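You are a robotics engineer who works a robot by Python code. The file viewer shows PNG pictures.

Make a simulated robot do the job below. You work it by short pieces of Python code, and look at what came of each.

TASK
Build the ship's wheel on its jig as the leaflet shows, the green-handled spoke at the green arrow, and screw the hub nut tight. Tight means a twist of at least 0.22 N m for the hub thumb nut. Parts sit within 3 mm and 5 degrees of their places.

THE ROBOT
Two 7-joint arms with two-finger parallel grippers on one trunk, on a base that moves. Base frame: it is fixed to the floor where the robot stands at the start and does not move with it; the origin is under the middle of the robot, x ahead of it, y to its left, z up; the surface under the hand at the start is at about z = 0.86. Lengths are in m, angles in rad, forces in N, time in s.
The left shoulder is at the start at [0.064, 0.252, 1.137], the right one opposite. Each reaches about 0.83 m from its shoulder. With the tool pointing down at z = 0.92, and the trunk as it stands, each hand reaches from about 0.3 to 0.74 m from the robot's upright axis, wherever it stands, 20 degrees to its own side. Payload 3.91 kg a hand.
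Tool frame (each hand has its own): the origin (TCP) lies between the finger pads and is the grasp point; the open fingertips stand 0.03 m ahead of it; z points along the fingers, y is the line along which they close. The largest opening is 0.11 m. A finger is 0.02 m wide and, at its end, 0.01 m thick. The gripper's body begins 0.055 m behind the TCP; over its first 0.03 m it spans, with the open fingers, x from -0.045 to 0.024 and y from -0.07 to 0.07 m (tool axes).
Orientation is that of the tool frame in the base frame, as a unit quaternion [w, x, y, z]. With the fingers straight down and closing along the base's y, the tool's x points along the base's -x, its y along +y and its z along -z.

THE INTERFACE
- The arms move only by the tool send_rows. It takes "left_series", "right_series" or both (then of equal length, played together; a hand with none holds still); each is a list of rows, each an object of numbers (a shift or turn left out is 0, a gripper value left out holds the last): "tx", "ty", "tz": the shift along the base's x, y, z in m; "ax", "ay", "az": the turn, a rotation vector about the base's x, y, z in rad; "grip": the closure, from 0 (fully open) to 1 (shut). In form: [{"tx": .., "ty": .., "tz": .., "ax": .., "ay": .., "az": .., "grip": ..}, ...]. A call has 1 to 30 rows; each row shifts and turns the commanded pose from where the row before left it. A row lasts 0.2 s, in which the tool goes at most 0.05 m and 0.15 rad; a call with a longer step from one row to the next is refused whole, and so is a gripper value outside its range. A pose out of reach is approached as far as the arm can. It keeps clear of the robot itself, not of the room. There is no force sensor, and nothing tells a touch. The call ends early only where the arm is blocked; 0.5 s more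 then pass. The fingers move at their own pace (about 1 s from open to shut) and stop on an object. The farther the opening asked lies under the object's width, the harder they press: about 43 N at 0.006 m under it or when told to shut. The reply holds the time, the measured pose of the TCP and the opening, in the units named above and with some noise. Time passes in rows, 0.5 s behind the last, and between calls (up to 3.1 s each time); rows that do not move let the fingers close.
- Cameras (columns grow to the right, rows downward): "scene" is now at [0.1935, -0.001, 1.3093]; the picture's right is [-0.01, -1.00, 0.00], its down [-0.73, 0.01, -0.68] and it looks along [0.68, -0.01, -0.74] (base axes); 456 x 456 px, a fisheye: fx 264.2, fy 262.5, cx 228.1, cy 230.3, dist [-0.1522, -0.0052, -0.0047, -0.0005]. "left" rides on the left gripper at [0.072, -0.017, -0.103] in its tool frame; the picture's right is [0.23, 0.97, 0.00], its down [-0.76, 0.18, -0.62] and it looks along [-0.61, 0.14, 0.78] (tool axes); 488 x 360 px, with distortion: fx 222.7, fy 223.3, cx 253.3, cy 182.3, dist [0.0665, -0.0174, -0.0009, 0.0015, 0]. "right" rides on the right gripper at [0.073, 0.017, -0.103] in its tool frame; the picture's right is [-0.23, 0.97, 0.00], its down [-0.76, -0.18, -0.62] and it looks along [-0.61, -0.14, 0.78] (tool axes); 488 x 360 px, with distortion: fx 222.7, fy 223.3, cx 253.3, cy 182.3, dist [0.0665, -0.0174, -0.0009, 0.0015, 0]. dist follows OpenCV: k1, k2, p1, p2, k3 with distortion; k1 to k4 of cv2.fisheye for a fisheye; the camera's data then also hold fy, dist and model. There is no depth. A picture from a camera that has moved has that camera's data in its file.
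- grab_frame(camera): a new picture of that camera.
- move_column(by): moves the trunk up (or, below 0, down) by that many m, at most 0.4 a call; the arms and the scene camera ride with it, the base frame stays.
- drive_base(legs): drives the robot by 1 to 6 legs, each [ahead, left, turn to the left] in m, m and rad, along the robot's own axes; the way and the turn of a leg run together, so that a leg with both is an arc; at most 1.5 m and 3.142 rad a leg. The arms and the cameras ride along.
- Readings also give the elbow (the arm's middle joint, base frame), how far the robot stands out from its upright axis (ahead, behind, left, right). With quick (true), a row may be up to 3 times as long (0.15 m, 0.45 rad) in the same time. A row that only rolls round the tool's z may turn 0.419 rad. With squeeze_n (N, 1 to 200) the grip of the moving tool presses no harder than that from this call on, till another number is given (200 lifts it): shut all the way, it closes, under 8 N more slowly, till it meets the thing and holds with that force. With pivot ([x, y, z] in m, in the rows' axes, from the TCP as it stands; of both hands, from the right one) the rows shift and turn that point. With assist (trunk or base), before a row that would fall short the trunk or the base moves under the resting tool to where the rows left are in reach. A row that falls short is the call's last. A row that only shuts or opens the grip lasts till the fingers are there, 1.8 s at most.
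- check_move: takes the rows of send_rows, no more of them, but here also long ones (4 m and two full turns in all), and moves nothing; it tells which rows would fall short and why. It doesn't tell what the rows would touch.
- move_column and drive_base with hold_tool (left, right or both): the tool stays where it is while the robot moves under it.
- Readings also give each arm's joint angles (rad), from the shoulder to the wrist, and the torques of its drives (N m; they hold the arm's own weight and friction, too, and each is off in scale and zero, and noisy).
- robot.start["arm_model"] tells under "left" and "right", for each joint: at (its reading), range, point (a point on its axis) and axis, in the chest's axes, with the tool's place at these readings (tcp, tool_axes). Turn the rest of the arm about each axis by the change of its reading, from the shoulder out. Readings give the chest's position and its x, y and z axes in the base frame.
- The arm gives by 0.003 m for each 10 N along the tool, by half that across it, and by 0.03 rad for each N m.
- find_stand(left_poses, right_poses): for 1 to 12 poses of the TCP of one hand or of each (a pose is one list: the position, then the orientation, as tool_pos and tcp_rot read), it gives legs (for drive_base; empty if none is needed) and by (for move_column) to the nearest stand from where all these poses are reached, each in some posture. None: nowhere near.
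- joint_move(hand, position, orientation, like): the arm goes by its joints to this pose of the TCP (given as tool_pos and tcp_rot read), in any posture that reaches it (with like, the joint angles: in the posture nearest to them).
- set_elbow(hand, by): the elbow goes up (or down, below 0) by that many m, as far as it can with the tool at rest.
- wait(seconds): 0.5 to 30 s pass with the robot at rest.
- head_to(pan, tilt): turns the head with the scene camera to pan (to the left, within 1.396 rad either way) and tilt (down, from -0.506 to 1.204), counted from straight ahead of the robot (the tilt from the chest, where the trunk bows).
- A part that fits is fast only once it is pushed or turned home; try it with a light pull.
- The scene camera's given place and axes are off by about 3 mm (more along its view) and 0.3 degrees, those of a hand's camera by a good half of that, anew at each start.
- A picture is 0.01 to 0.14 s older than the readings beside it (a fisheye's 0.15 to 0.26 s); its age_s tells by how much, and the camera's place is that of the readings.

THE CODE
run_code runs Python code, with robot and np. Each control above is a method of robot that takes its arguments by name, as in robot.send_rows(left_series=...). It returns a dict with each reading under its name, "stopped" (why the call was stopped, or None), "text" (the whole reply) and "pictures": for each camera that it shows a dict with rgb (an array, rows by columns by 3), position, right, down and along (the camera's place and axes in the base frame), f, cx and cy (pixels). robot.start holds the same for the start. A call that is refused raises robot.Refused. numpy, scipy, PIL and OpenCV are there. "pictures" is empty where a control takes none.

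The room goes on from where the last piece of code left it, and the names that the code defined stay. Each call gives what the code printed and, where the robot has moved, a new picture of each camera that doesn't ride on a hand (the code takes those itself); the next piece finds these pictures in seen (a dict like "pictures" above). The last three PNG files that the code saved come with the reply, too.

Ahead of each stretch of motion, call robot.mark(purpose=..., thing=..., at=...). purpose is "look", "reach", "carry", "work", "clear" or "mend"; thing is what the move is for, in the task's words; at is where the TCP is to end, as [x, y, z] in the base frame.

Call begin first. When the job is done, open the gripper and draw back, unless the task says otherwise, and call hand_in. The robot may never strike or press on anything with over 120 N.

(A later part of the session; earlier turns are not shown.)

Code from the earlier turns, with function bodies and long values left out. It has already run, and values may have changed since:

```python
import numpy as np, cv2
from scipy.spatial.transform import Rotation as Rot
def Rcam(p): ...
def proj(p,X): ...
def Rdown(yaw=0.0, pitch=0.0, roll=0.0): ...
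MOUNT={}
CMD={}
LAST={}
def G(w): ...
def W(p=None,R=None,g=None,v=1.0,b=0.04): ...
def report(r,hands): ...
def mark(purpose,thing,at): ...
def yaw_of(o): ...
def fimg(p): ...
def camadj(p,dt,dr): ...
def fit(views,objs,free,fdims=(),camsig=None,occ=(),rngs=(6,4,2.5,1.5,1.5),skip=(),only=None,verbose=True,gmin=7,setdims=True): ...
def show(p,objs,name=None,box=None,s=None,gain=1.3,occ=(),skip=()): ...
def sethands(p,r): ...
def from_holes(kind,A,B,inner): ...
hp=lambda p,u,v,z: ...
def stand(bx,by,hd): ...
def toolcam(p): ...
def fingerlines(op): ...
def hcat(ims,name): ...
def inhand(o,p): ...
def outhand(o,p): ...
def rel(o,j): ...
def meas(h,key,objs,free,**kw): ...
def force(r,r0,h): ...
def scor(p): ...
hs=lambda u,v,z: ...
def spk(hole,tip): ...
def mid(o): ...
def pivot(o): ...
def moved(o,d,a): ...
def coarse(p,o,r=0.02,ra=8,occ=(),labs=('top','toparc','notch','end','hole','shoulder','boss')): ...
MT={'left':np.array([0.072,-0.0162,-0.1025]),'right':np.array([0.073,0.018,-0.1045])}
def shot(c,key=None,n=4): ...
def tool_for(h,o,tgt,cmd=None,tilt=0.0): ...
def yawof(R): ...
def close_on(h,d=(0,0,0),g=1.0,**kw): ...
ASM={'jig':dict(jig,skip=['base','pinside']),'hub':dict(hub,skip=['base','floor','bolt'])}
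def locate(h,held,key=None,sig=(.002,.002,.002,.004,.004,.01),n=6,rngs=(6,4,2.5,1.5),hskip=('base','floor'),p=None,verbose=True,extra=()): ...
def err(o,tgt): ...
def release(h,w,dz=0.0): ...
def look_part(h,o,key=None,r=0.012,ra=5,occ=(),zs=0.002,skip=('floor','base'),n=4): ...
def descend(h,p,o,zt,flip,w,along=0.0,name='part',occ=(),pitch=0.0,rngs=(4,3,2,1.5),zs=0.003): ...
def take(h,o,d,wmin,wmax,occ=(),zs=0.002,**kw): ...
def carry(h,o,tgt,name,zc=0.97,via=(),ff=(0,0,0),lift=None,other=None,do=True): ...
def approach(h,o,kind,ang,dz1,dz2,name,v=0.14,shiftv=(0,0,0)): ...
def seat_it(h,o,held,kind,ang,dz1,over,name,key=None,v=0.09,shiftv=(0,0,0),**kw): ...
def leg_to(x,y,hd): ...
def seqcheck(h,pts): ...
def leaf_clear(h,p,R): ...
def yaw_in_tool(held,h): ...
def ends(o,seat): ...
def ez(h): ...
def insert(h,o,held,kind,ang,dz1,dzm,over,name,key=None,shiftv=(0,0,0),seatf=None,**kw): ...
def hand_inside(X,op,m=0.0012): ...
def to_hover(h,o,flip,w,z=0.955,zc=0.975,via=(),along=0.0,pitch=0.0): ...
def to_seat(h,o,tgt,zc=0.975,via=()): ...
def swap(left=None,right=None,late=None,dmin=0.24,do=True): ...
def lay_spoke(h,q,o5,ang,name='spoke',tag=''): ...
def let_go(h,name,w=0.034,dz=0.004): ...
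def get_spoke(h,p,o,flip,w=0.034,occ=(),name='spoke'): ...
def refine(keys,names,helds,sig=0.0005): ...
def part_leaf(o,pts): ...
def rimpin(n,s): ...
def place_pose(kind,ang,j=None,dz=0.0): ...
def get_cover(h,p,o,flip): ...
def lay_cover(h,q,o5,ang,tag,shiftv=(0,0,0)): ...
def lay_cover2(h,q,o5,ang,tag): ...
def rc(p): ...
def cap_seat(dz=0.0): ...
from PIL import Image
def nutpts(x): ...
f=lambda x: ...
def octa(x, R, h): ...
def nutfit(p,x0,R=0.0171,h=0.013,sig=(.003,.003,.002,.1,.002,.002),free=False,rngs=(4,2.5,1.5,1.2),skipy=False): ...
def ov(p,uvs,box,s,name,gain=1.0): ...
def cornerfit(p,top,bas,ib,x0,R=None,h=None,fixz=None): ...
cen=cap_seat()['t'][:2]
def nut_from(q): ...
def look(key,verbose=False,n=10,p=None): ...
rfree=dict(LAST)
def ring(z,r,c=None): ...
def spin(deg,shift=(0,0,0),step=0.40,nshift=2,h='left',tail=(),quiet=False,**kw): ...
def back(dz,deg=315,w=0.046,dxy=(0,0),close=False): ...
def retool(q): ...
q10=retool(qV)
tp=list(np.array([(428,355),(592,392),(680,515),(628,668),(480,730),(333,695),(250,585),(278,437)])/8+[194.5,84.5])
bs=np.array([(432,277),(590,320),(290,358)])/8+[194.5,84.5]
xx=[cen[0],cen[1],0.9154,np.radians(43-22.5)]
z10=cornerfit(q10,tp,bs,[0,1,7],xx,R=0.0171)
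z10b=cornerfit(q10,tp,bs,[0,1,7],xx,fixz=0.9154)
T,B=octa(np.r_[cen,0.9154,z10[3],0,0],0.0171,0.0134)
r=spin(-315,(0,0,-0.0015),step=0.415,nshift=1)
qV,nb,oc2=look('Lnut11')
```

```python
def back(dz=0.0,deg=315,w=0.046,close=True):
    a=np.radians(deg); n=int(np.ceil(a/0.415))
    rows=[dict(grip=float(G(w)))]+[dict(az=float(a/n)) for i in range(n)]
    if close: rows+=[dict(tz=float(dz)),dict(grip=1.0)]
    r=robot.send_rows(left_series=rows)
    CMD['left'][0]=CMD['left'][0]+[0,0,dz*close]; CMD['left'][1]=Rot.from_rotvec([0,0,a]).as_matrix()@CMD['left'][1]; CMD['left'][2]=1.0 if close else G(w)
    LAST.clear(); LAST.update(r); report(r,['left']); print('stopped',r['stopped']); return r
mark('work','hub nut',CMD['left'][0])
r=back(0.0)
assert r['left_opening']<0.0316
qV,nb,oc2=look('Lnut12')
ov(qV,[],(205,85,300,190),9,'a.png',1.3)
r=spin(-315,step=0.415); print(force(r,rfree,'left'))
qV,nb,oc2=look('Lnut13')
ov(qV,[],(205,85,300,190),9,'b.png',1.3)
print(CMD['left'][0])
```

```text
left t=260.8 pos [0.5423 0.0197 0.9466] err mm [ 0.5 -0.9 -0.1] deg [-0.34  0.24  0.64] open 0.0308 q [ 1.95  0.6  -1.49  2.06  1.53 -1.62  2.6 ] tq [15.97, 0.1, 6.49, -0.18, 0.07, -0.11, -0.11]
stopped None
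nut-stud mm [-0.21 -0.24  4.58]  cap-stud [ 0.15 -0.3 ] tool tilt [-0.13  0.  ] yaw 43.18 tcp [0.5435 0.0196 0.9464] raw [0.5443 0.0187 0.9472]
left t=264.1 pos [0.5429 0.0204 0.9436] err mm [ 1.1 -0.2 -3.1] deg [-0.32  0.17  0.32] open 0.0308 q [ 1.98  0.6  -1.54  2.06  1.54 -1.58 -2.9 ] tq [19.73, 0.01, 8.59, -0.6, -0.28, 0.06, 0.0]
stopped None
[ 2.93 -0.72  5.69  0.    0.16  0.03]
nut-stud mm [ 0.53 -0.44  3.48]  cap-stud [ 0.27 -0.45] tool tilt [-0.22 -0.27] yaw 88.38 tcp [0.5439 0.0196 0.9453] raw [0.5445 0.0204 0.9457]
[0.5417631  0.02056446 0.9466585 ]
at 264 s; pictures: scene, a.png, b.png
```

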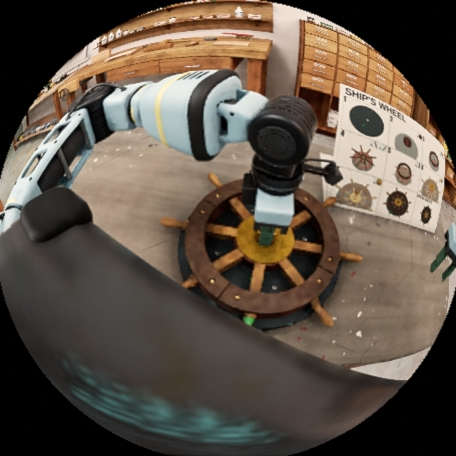

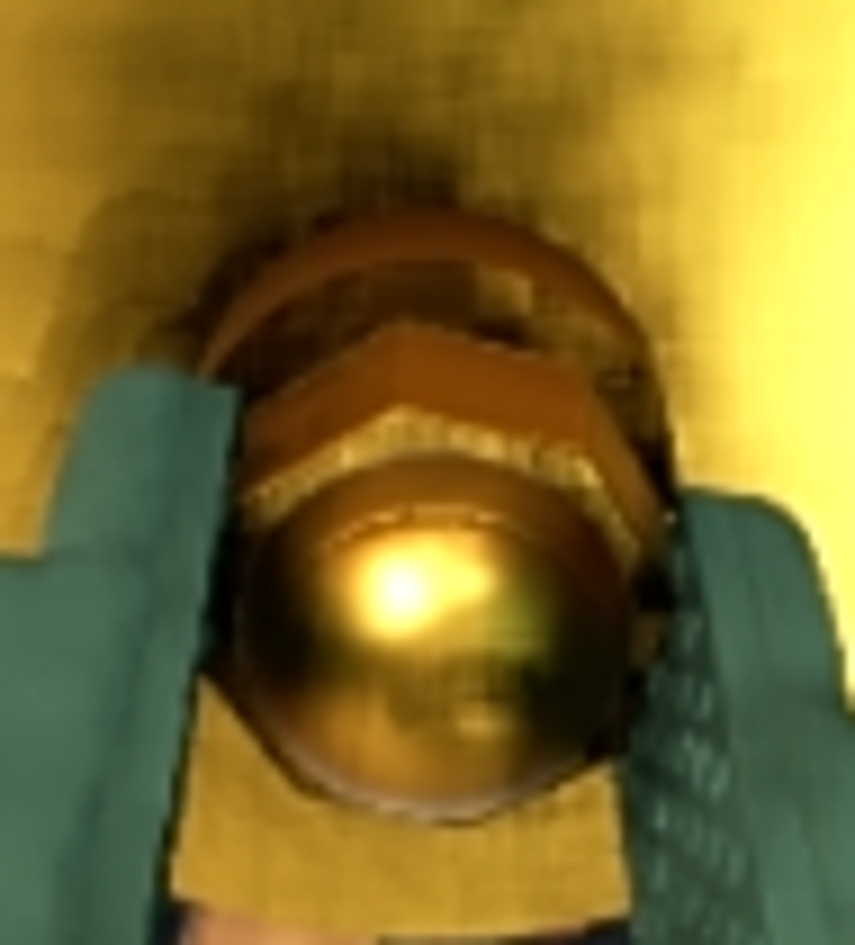

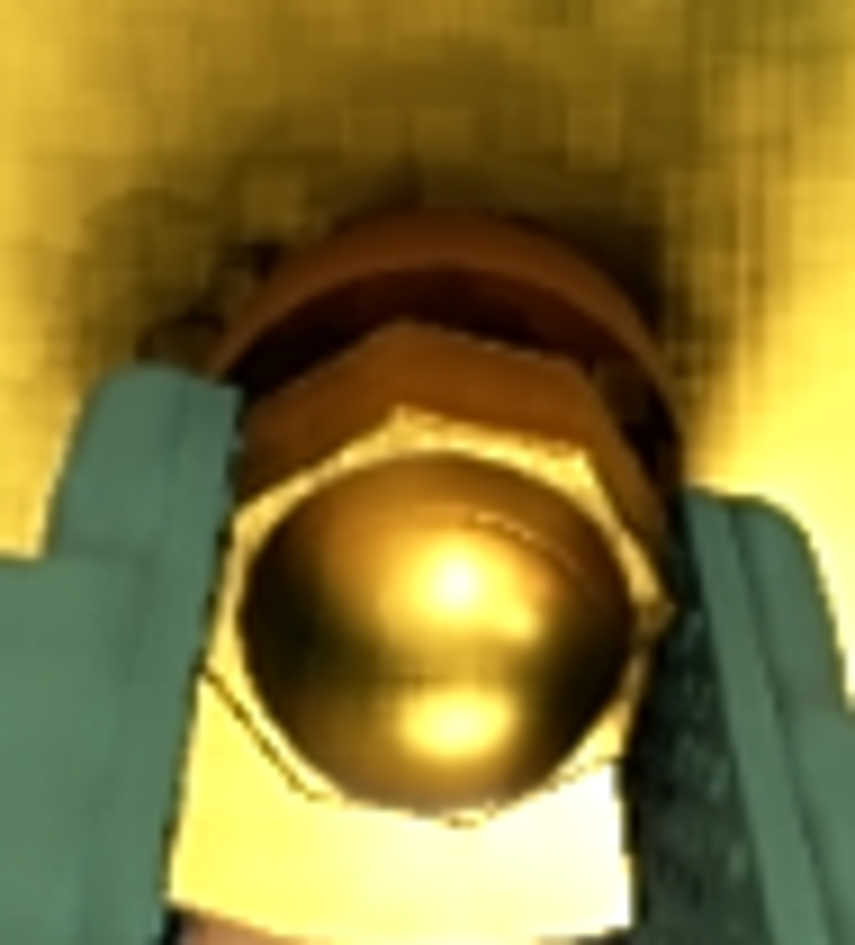

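```python
mark('work','hub nut',CMD['left'][0]-[0,0,0.0013])
r=back(0.0)
assert r['left_opening']<0.0316
qV,nb,oc2=look('Lnut14')
ov(qV,[],(205,85,300,190),9,'a.png',1.3)
r=spin(-315,(0,0,-0.0013),step=0.415,nshift=1); print(force(r,rfree,'left'))
qV,nb,oc2=look('Lnut15')
ov(qV,[],(205,85,300,190),9,'b.png',1.3)
print(CMD['left'][0])
```

```text
left t=268.3 pos [0.5445 0.0211 0.9459] err mm [ 2.7  0.5 -0.8] deg [-0.08  0.21  0.53] open 0.0308 q [ 1.96  0.6  -1.5   2.05  1.53 -1.63  2.6 ] tq [16.59, 0.34, 6.61, 0.0, -0.06, -0.04, -0.05]
stopped None
nut-stud mm [-0.03 -0.23  4.47]  cap-stud [ 0.09 -0.55] tool tilt [-0.19  0.42] yaw 43.50 tcp [0.5437 0.0194 0.9463] raw [0.5457 0.02   0.9468]
left t=272.1 pos [0.5427 0.0204 0.9439] err mm [ 0.9 -0.2 -1.5] deg [-0.24  0.25  0.16] open 0.0307 q [ 1.98  0.6  -1.54  2.06  1.54 -1.59 -2.9 ] tq [19.13, 0.45, 8.36, -0.09, -0.03, -0.17, 0.05]
stopped None
[ 1.7   1.29  5.64 -0.09  0.13  0.08]
nut-stud mm [0.43 0.19 3.08]  cap-stud [ 0.33 -0.24] tool tilt [-0.19 -0.01] yaw 88.17 tcp [0.5438 0.02   0.9449] raw [0.5436 0.0212 0.9462]
[0.5417631  0.02056446 0.9453585 ]
at 272 s; pictures: scene, a.png, b.png
```

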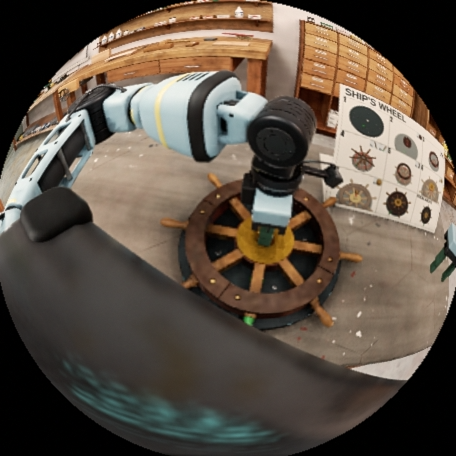

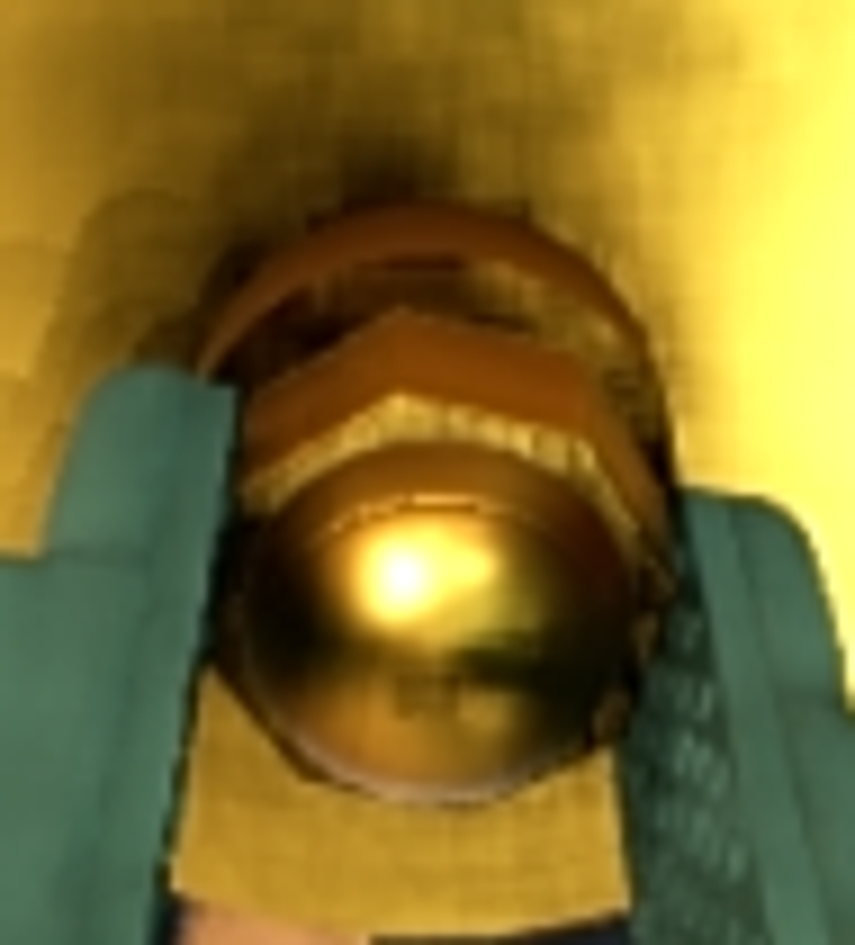

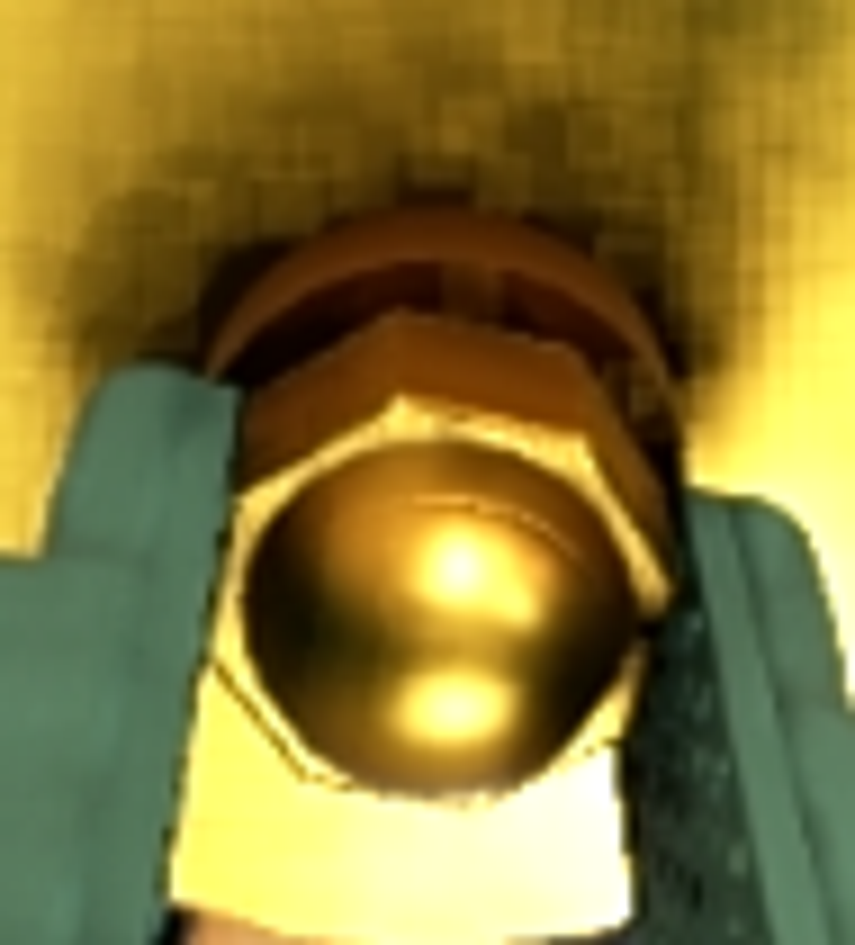

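```python
def tq7(n=12):
    v=[];y=[]
    for i in range(n):
        rr=robot.grab_frame(camera='left')
        if 'left_joint torques' not in rr: print(list(rr)); return
        v.append(rr['left_joint torques'][6]); qt=rr['left_tcp_rot']; y.append((yawof(Rot.from_quat([qt[1],qt[2],qt[3],qt[0]]).as_matrix())-yawof(CMD['left'][1])+180)%360-180)
    print('tq7 %.3f +- %.3f (sd %.3f)  yaw lag %.2f deg  open %.4f t %.1f'%(np.mean(v),np.std(v)/np.sqrt(n),np.std(v),np.mean(y),rr['left_opening'],rr['clock'])); return np.mean(v),np.mean(y)
tq7()
mark('work','hub nut',CMD['left'][0]-[0,0,0.0013])
r=back(0.0,close=False); tq7()
r=close_on('left',squeeze_n=16); tq7()
assert r['left_opening']<0.0322
qV,nb,oc2=look('Lnut16')
ov(qV,[],(205,85,300,190),9,'a.png',1.3)
r=spin(-315,(0,0,-0.0015),step=0.415,nshift=1); print(force(r,rfree,'left')); tq7()
qV,nb,oc2=look('Lnut17')
ov(qV,[],(205,85,300,190),9,'b.png',1.3)
print(CMD['left'][0])
```

```text
['stopped', 'text', 'taken', 'pictures']
left t=276.4 pos [0.5432 0.0209 0.9442] err mm [ 1.4  0.3 -1.2] deg [0.02 0.26 0.43] open 0.0462 q [ 1.96  0.6  -1.5   2.06  1.53 -1.62  2.6 ] tq [16.69, -0.65, 6.44, -0.28, 0.0, -0.04, -0.06]
stopped None
['stopped', 'text', 'taken', 'pictures']
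left t=278.3 pos [0.5436 0.0206 0.9442] err mm [ 1.8  0.  -1.2] deg [-0.13  0.32  0.43] open 0.0313 q [ 1.96  0.6  -1.5   2.06  1.53 -1.62  2.6 ] tq [16.23, -0.52, 6.68, -0.41, 0.07, -0.07, -0.05]
['stopped', 'text', 'taken', 'pictures']
nut-stud mm [-0.28 -0.14  4.15]  cap-stud [ 0.07 -0.2 ] tool tilt [-0.18  0.29] yaw 43.44 tcp [0.5435 0.0195 0.9459] raw [0.5436 0.0203 0.9469]
left t=281.6 pos [0.5429 0.0205 0.9427] err mm [ 1.1 -0.1 -1.2] deg [-0.57  0.09  0.64] open 0.032 q [ 2.    0.6  -1.56  2.06  1.54 -1.57 -2.89] tq [16.87, 0.38, 5.97, -0.91, -0.48, -0.36, -0.41]
stopped None
[ 4.81  0.46 -2.23  0.07  0.21 -0.35]
['stopped', 'text', 'taken', 'pictures']
nut-stud mm [ 0.48 -1.09  1.82]  cap-stud [ 0.37 -0.53] tool tilt [-0.08 -0.36] yaw 88.84 tcp [0.5438 0.019  0.9436] raw [0.5433 0.0197 0.9433]
[0.5417631  0.02056446 0.9438585 ]
at 282 s; pictures: scene, a.png, b.png
```

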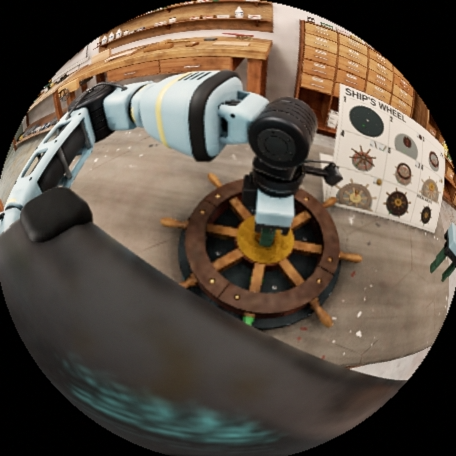

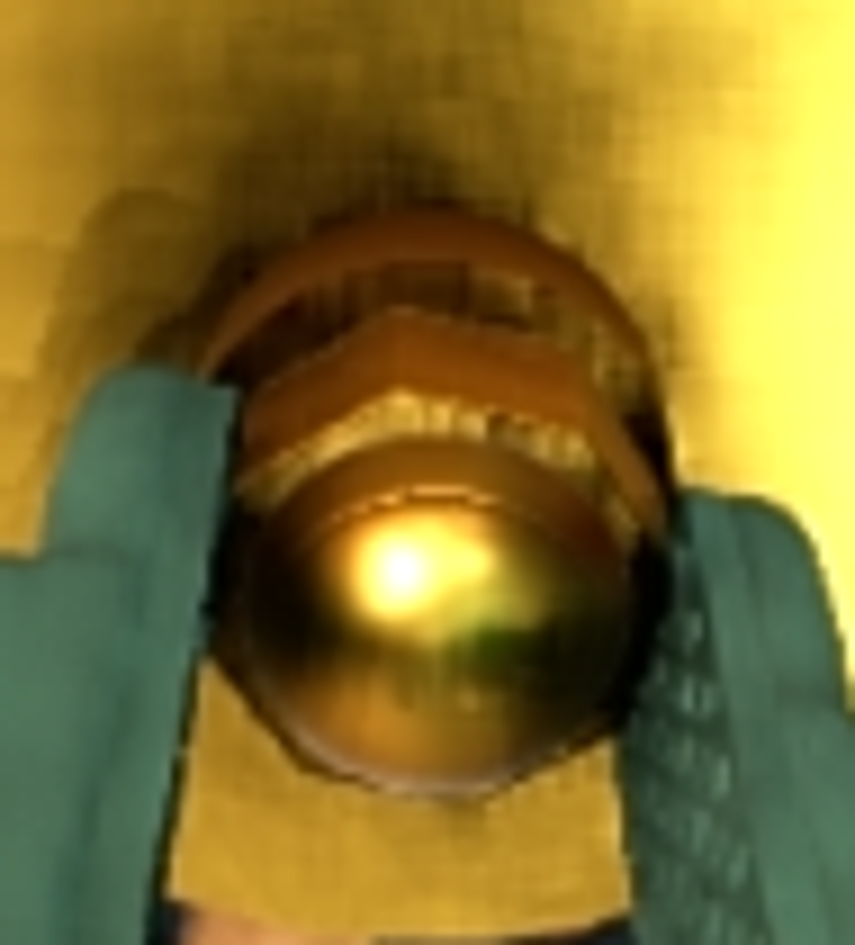

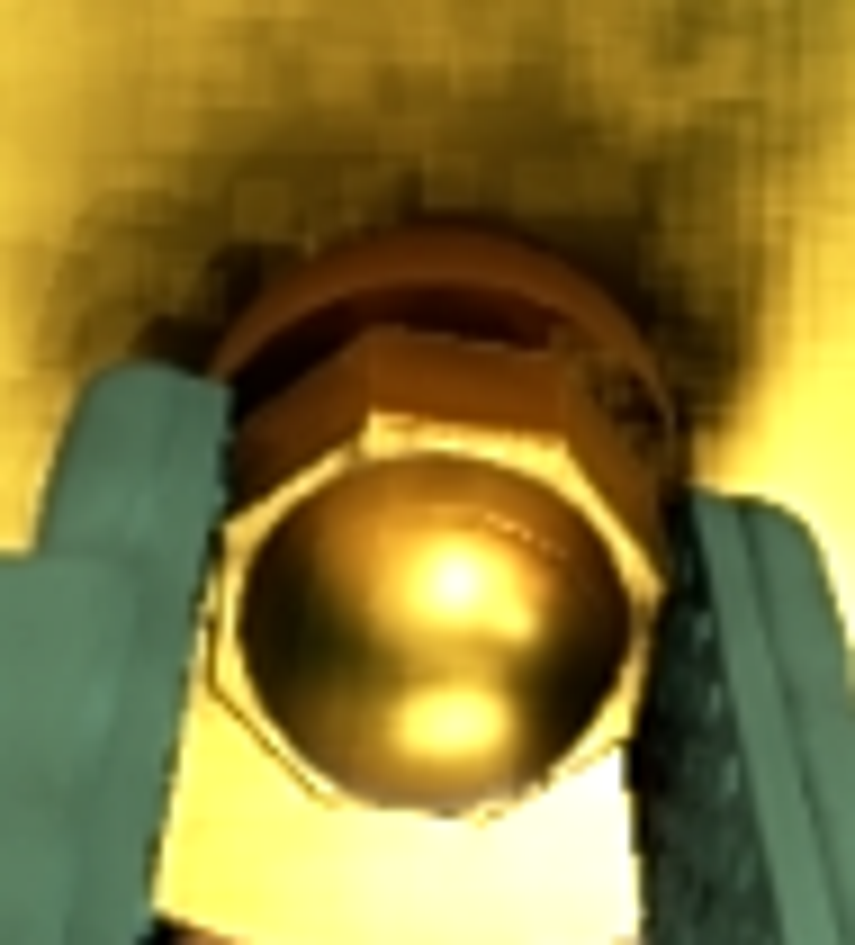

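```python
def tq7(n=5):
    v=[];y=[]
    for i in range(n):
        rr=robot.wait(seconds=0.5)
        v.append(rr['left_joint torques'][6]); qt=rr['left_tcp_rot']; y.append((yawof(Rot.from_quat([qt[1],qt[2],qt[3],qt[0]]).as_matrix())-yawof(CMD['left'][1])+180)%360-180)
    print('tq7',v,'mean %.3f  yaw lag %.2f deg  open %.4f t %.1f'%(np.mean(v),np.mean(y),rr['left_opening'],rr['clock'])); return np.mean(v),np.mean(y)
tq7(5)
q17=retool(qV)
tp=list(np.array([(372,412),(565,435),(663,590),(632,742),(482,823),(320,800),(210,675),(220,525)])/9+[204.5,84.5]); bs=np.array([(372,323),(558,348),(237,435)])/9+[204.5,84.5]
xx=[cen[0],cen[1],0.912,np.radians(88+6-22.5)]
z17=cornerfit(q17,tp,bs,[0,1,7],xx,R=0.0171)
for zz in (0.911,0.912,0.913):
    z_=cornerfit(q17,tp,bs,[0,1,7],xx,fixz=zz); print((z_[:3]-np.r_[cen,0.911])*1e3)
print('nut flat yaw',(np.degrees(z17[3])+22.5)%45, 'tool',yawof(q17['Rt'])%45, yawof(CMD['left'][1]))
print({k:(round(yaw_of(v)*180/np.pi,1)) for k,v in ASM.items()})
show(qV,[oc2]+[ASM[k] for k in ASM if k[0] in 'kc' and k!='cap'],'a.png')
```

```text
tq7 [-0.35, -0.31, -0.31, -0.3, -0.3] mean -0.314  yaw lag 0.42 deg  open 0.0323 t 284.2
corner: bottom [0.5434 0.0206 0.9087] R,h [0.0171 0.0144] in tool [-1.83  0.3  34.93] flat err 4.4 rms 0.5
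corner: bottom [0.5437 0.0193 0.911 ] R,h [0.0168 0.0142] in tool [-0.58  0.02 32.61] flat err 4.4 rms 0.5
[ 0.27456842 -0.01079471 -0.        ]
corner: bottom [0.5438 0.0188 0.912 ] R,h [0.0167 0.0141] in tool [-0.05 -0.1  31.61] flat err 4.4 rms 0.5
[ 0.38483629 -0.5424055   1.        ]
corner: bottom [0.5439 0.0183 0.913 ] R,h [0.0166 0.0139] in tool [ 0.49 -0.22 30.62] flat err 4.4 rms 0.5
[ 0.49510416 -1.0740163   2.        ]
nut flat yaw 3.285224850244674 tool 43.83798775816638 87.90000000000003
{'jig': np.float64(176.3), 'hub': np.float64(176.2), 'rimA': np.float64(153.9), 'rimB': np.float64(-116.3), 'rimC': np.float64(-26.2), 'rimD': np.float64(64.0), 'k1': np.float64(-138.7), 'k0': np.float64(176.3), 'k4': np.float64(-3.7), 'k6': np.float64(86.0), 'k7': np.float64(131.3), 'k2': np.float64(-94.0), 'k3': np.float64(-48.5), 'k5': np.float64(41.3), 'c1': np.float64(-71.2), 'c2': np.float64(108.8), 'c3': np.float64(18.8), 'c4': np.float64(-161.3), 'cap': np.float64(0.0)}
at 284 s; pictures: scene, a.png
```

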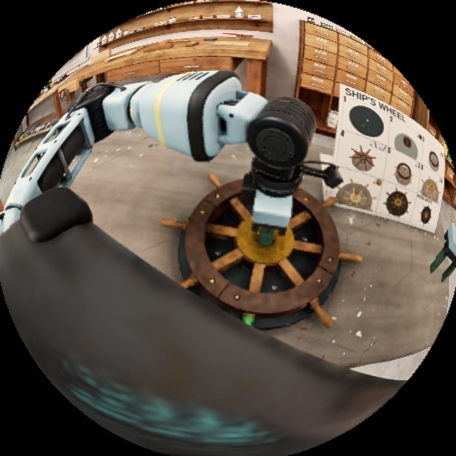

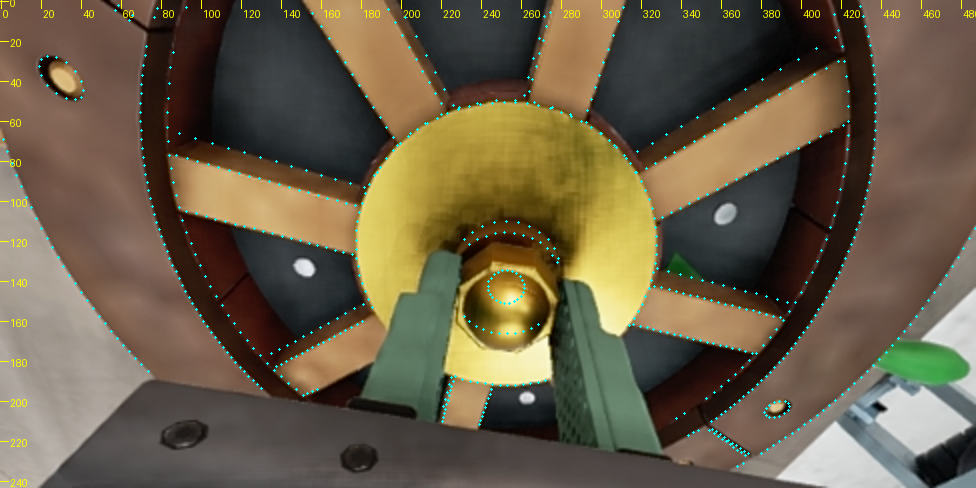

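```python
mark('work','hub nut',CMD['left'][0])
a=np.radians(-2.0)
r=robot.send_rows(left_series=[dict(grip=1.0),dict(az=float(a),grip=1.0)],squeeze_n=35)
CMD['left'][1]=Rot.from_rotvec([0,0,a]).as_matrix()@CMD['left'][1]; LAST.clear(); LAST.update(r); report(r,['left'])
tq7(3)
qV,nb,oc2=look('Lnut18')
ov(qV,[],(205,85,300,190),9,'b.png',1.3)
```

```text
left t=284.8 pos [0.543  0.0205 0.9427] err mm [ 1.2 -0.1 -1.2] deg [-0.56  0.1   1.02] open 0.0316 q [ 2.    0.6  -1.56  2.06  1.54 -1.57 -2.92] tq [16.25, 0.66, 6.28, -0.91, -0.54, -0.47, -0.6]
tq7 [-0.6, -0.54, -0.57] mean -0.570  yaw lag 0.86 deg  open 0.0316 t 286.3
nut-stud mm [ 0.52 -1.06  1.81]  cap-stud [ 0.4  -0.49] tool tilt [-0.19 -0.35] yaw 87.04 tcp [0.5439 0.019  0.9436] raw [0.5442 0.0191 0.9447]
at 286 s; pictures: scene, b.png
```

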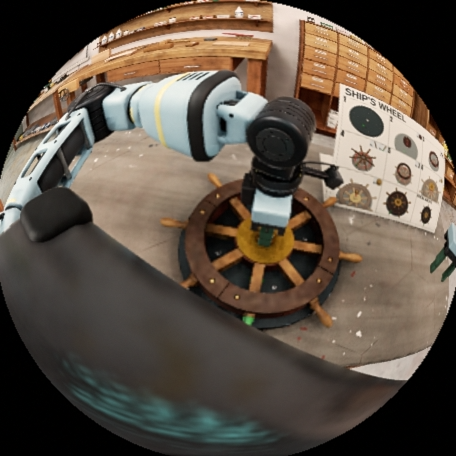

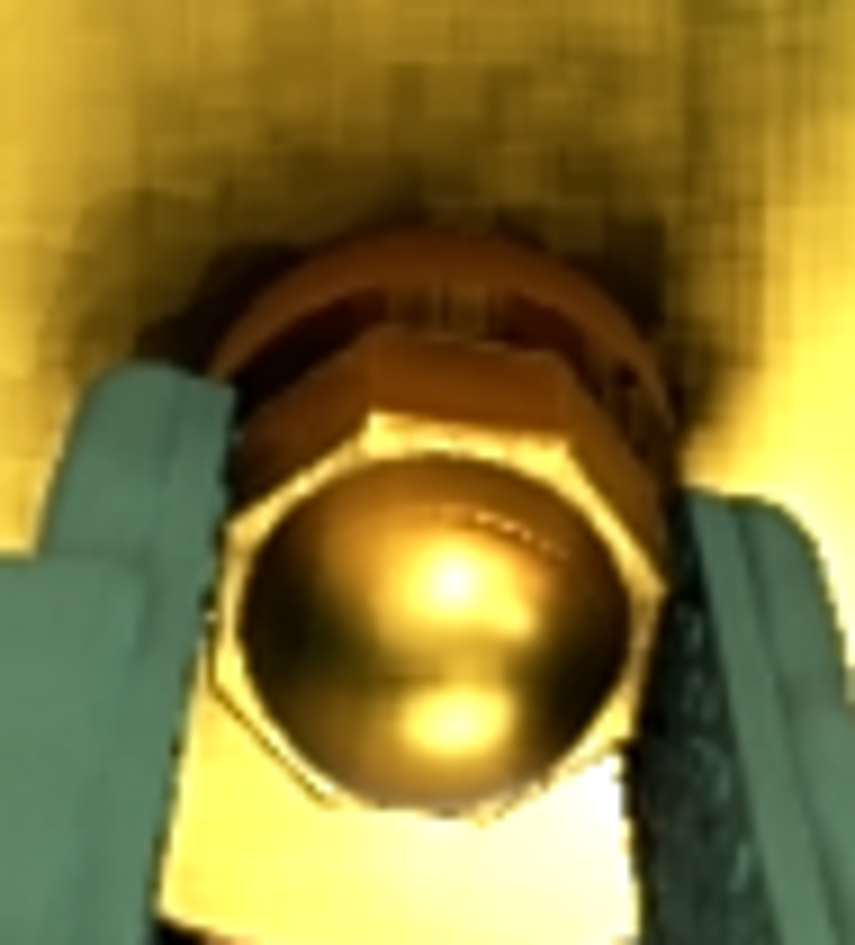

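```python
mark('clear','hub nut',[0.60,0.33,1.02])
r=robot.send_rows(left_series=[dict(grip=float(G(0.06)))],squeeze_n=200); CMD['left'][2]=G(0.06); LAST.clear(); LAST.update(r); report(r,['left'])
qV,nb,oc2=look('Lnut19')
ov(qV,[],(205,85,300,190),9,'b.png',1.3)
Image.fromarray(qV['rgb'].astype(np.uint8)).resize((976,720),Image.BICUBIC).save('a.png')
p0=CMD['left'][0].copy(); y0=yawof(CMD['left'][1])
wl=[W(p0+[0,0,0.06],v=0.6,b=0.025),W([0.60,0.33,1.02],Rdown(np.radians(y0+60)),v=1.0)]
swap(wl,None,do=False)
```

```text
left t=286.8 pos [0.5453 0.0216 0.9428] err mm [ 3.5  1.  -1.1] deg [-0.4   0.1   0.21] open 0.0596 q [ 2.    0.6  -1.56  2.06  1.54 -1.57 -2.94] tq [16.86, 0.14, 6.48, -0.56, 0.09, -0.01, -0.07]
nut-stud mm [ 1.75 -0.65  1.55]  cap-stud [ 0.39 -0.53] tool tilt [-0.16 -0.3 ] yaw 86.57 tcp [0.5451 0.0194 0.9433] raw [0.5446 0.0207 0.9451]
  rows 11 hands apart 0.41 leaflet {'left': 0.176}
at 287 s; pictures: scene, b.png, a.png
```

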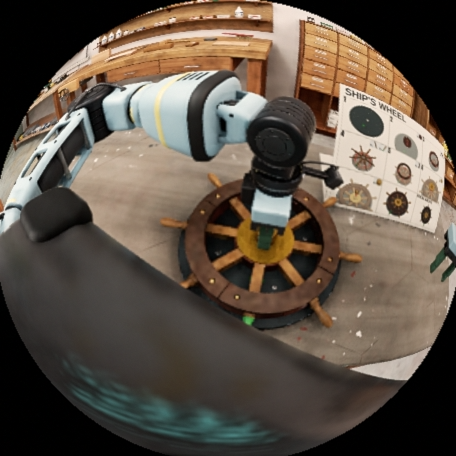

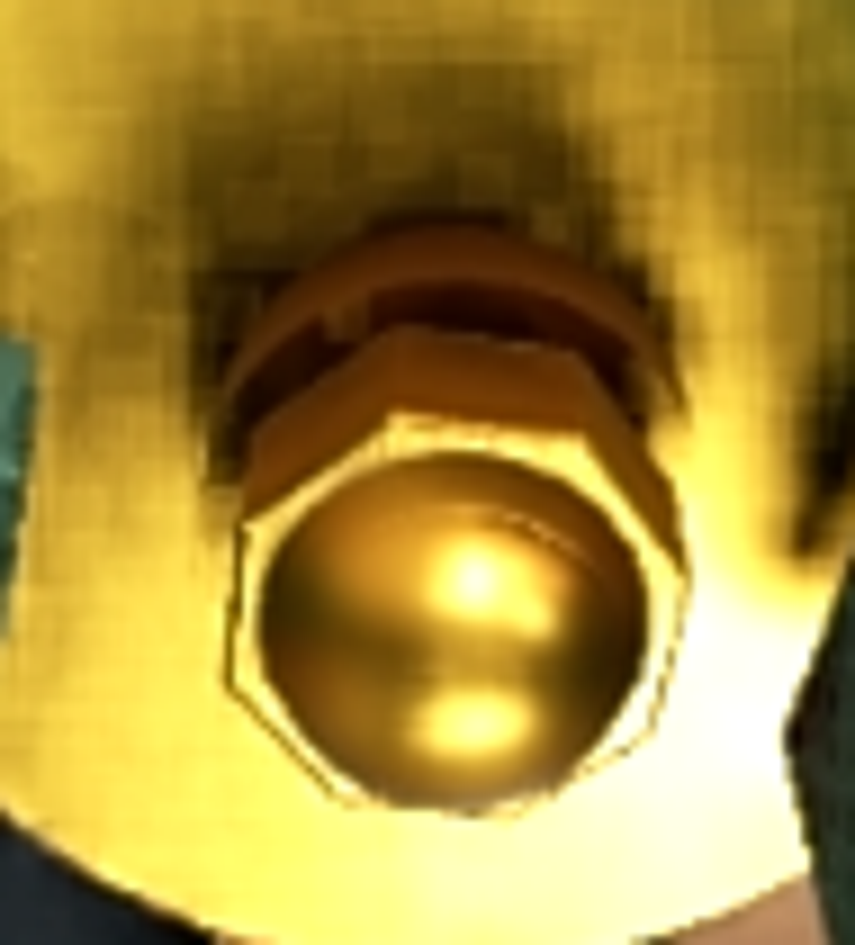

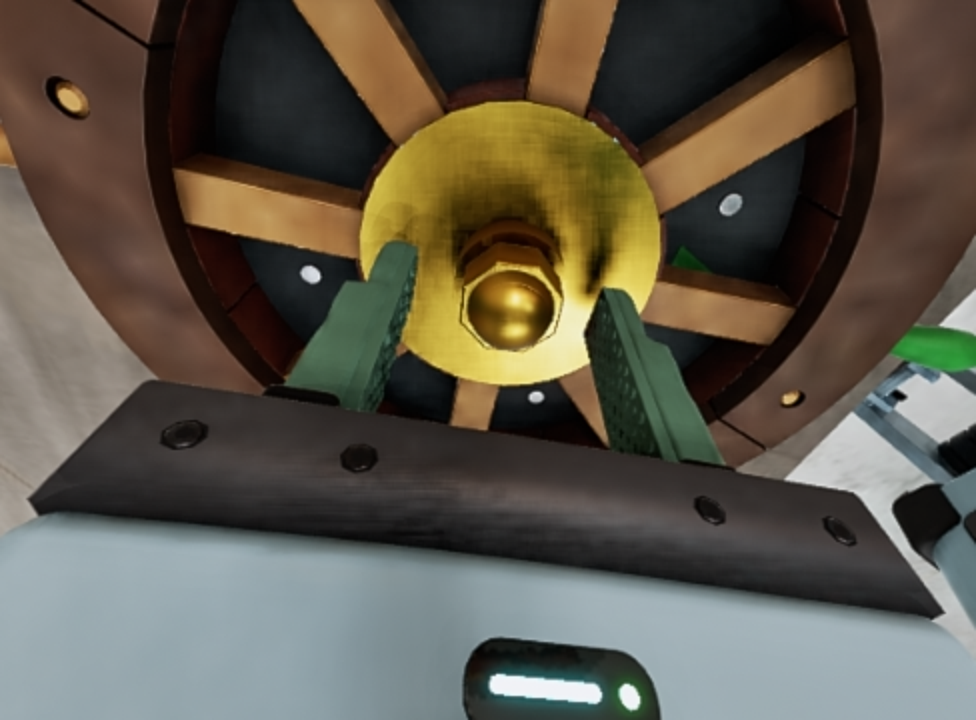

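```python
r=swap(wl,None)
pS=shot('scene','Sfinal',12)
A=list(ASM.values())
_,(qS,)=fit([pS],A,[[0]*6]*len(A),camsig=[[.004,.004,.004,.004,.004,.004]],occ=[],rngs=(4,2.5,1.5),verbose=False)
show(qS,A,'a.png')
Image.fromarray(pS['rgb'].astype(np.uint8)).crop((150,140,450,350)).resize((1500,1050),Image.BICUBIC).save('b.png')
pLf=shot('left','Lfinal',6); pRf=shot('right','Rfinal',6)
Image.fromarray(np.hstack([pLf['rgb'],pRf['rgb']]).astype(np.uint8)).resize((1952,720),Image.BICUBIC).save('c.png')
```

```text
rows 11 hands apart 0.41 leaflet {'left': 0.176}
left t=289.4 pos [0.6014 0.3296 1.0185] err mm [ 1.4 -0.4 -1.5] deg [-0.25 -0.04  0.27] open 0.0596 q [ 2.08  1.55 -1.39  2.2   1.71 -1.75 -2.68] tq [6.93, -1.49, 5.77, -1.23, -0.13, -0.11, -0.04]
at 289 s; pictures: scene, a.png, b.png, c.png
```

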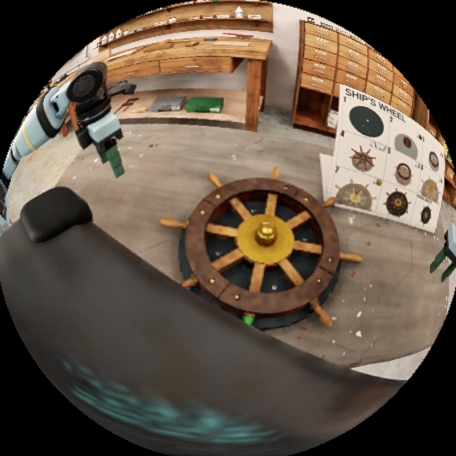

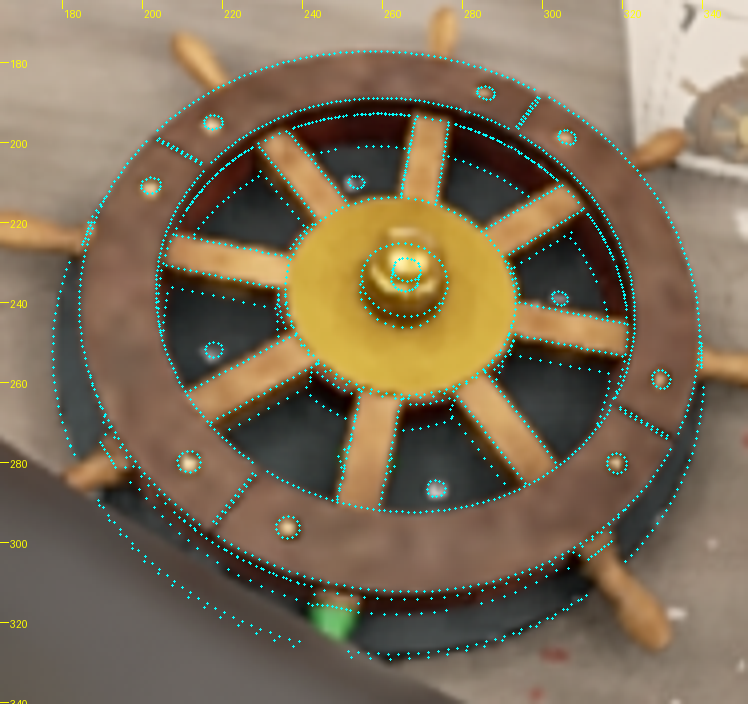

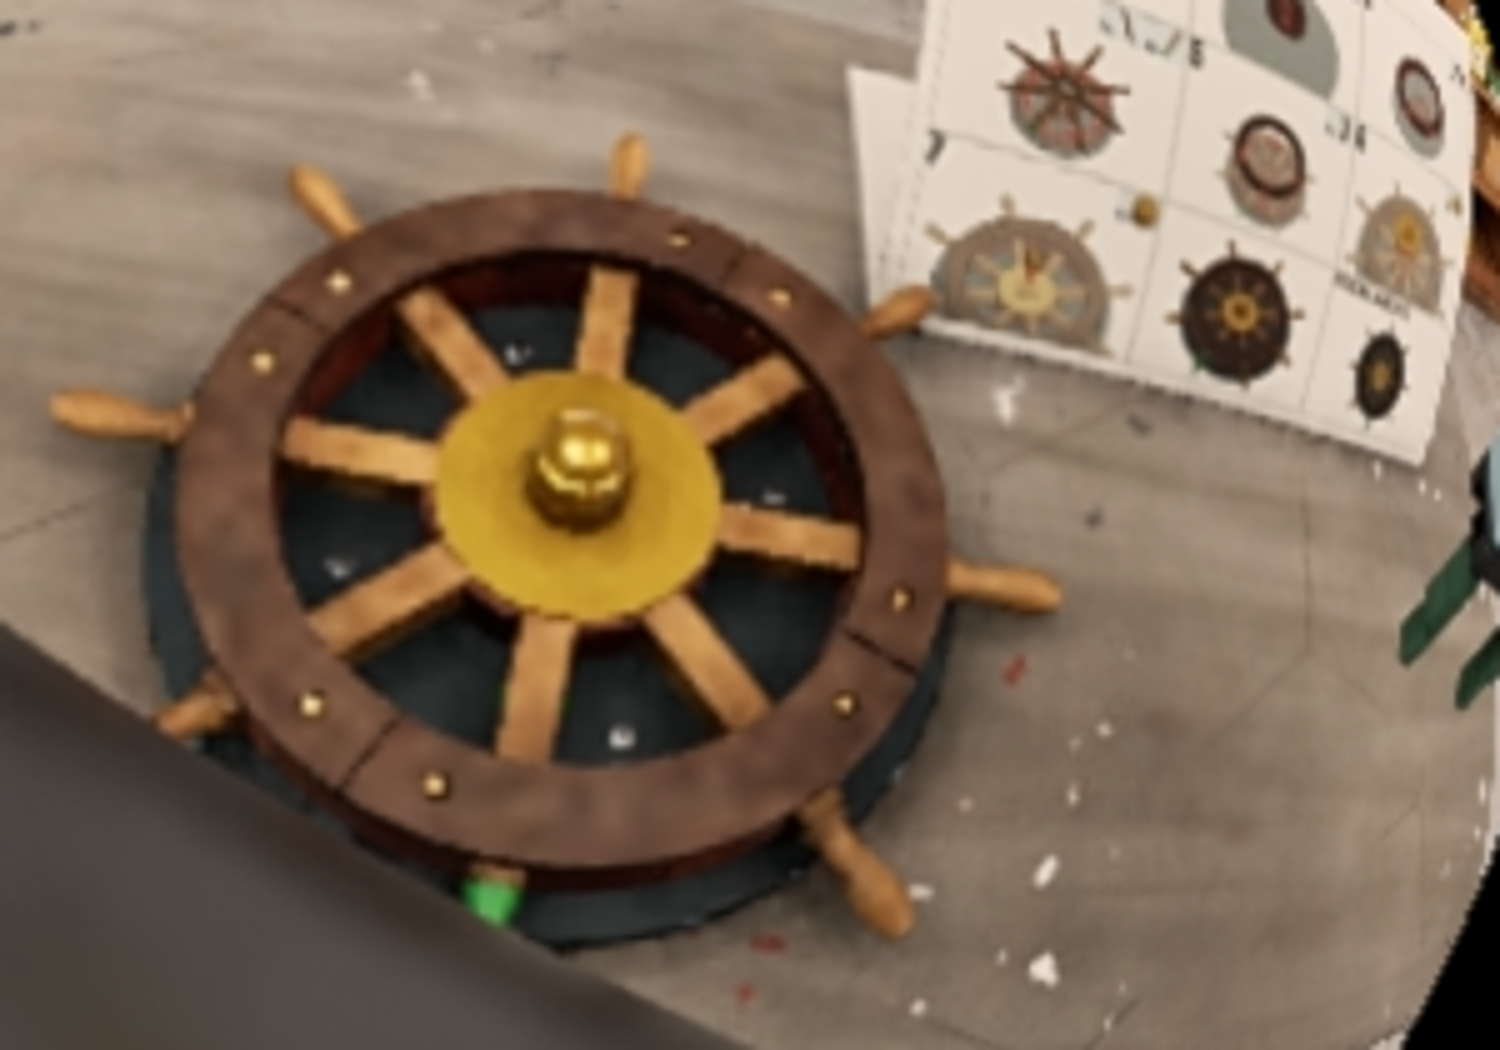

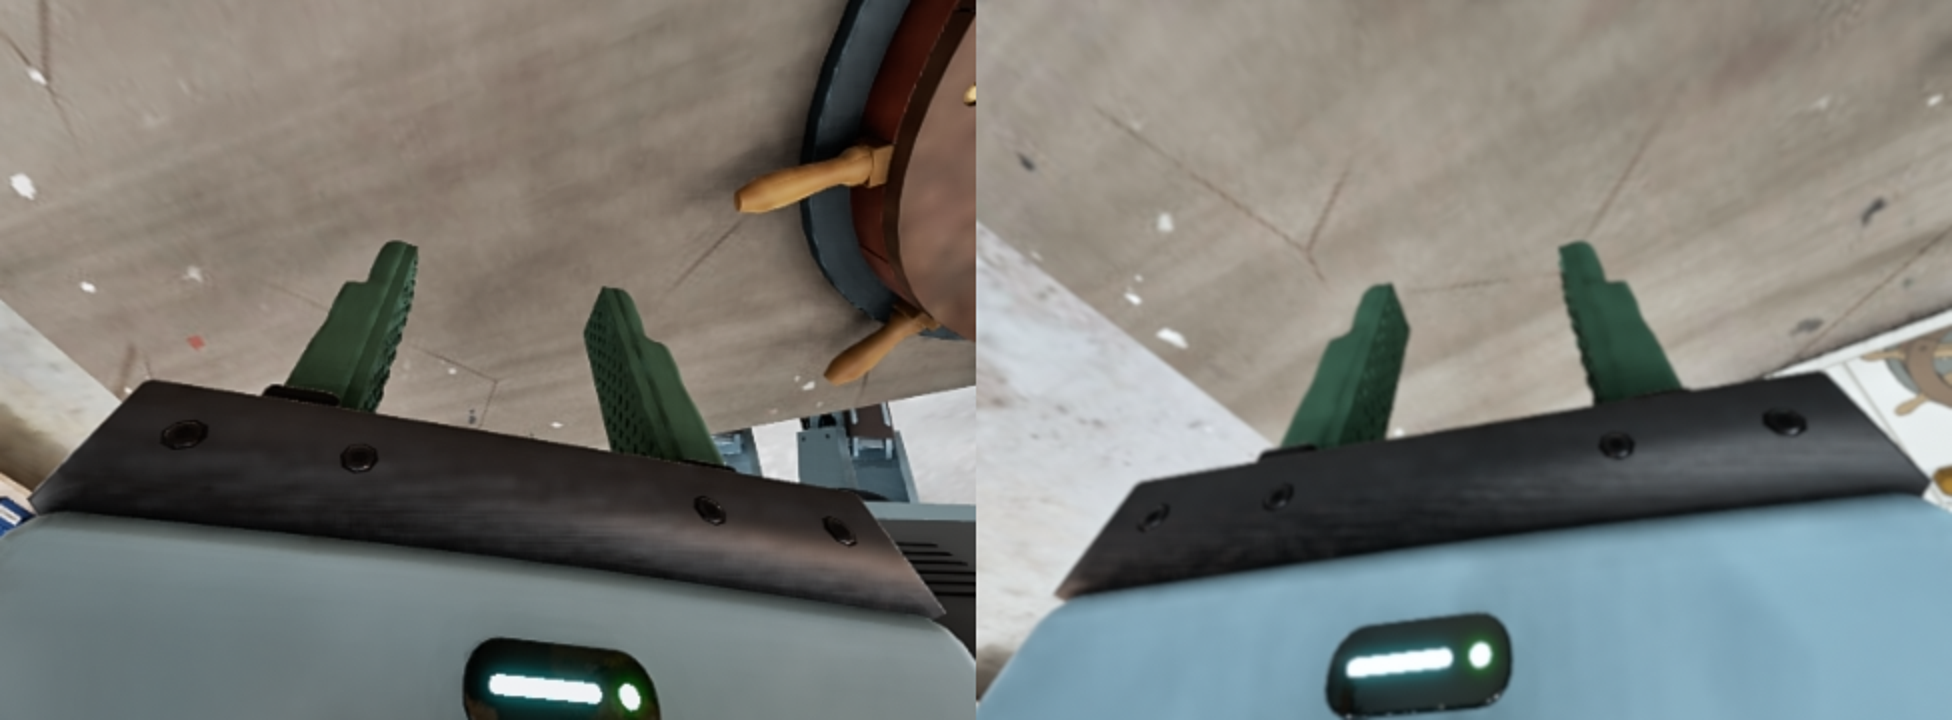

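Request:
hand_in()

```text
Handed in.
```

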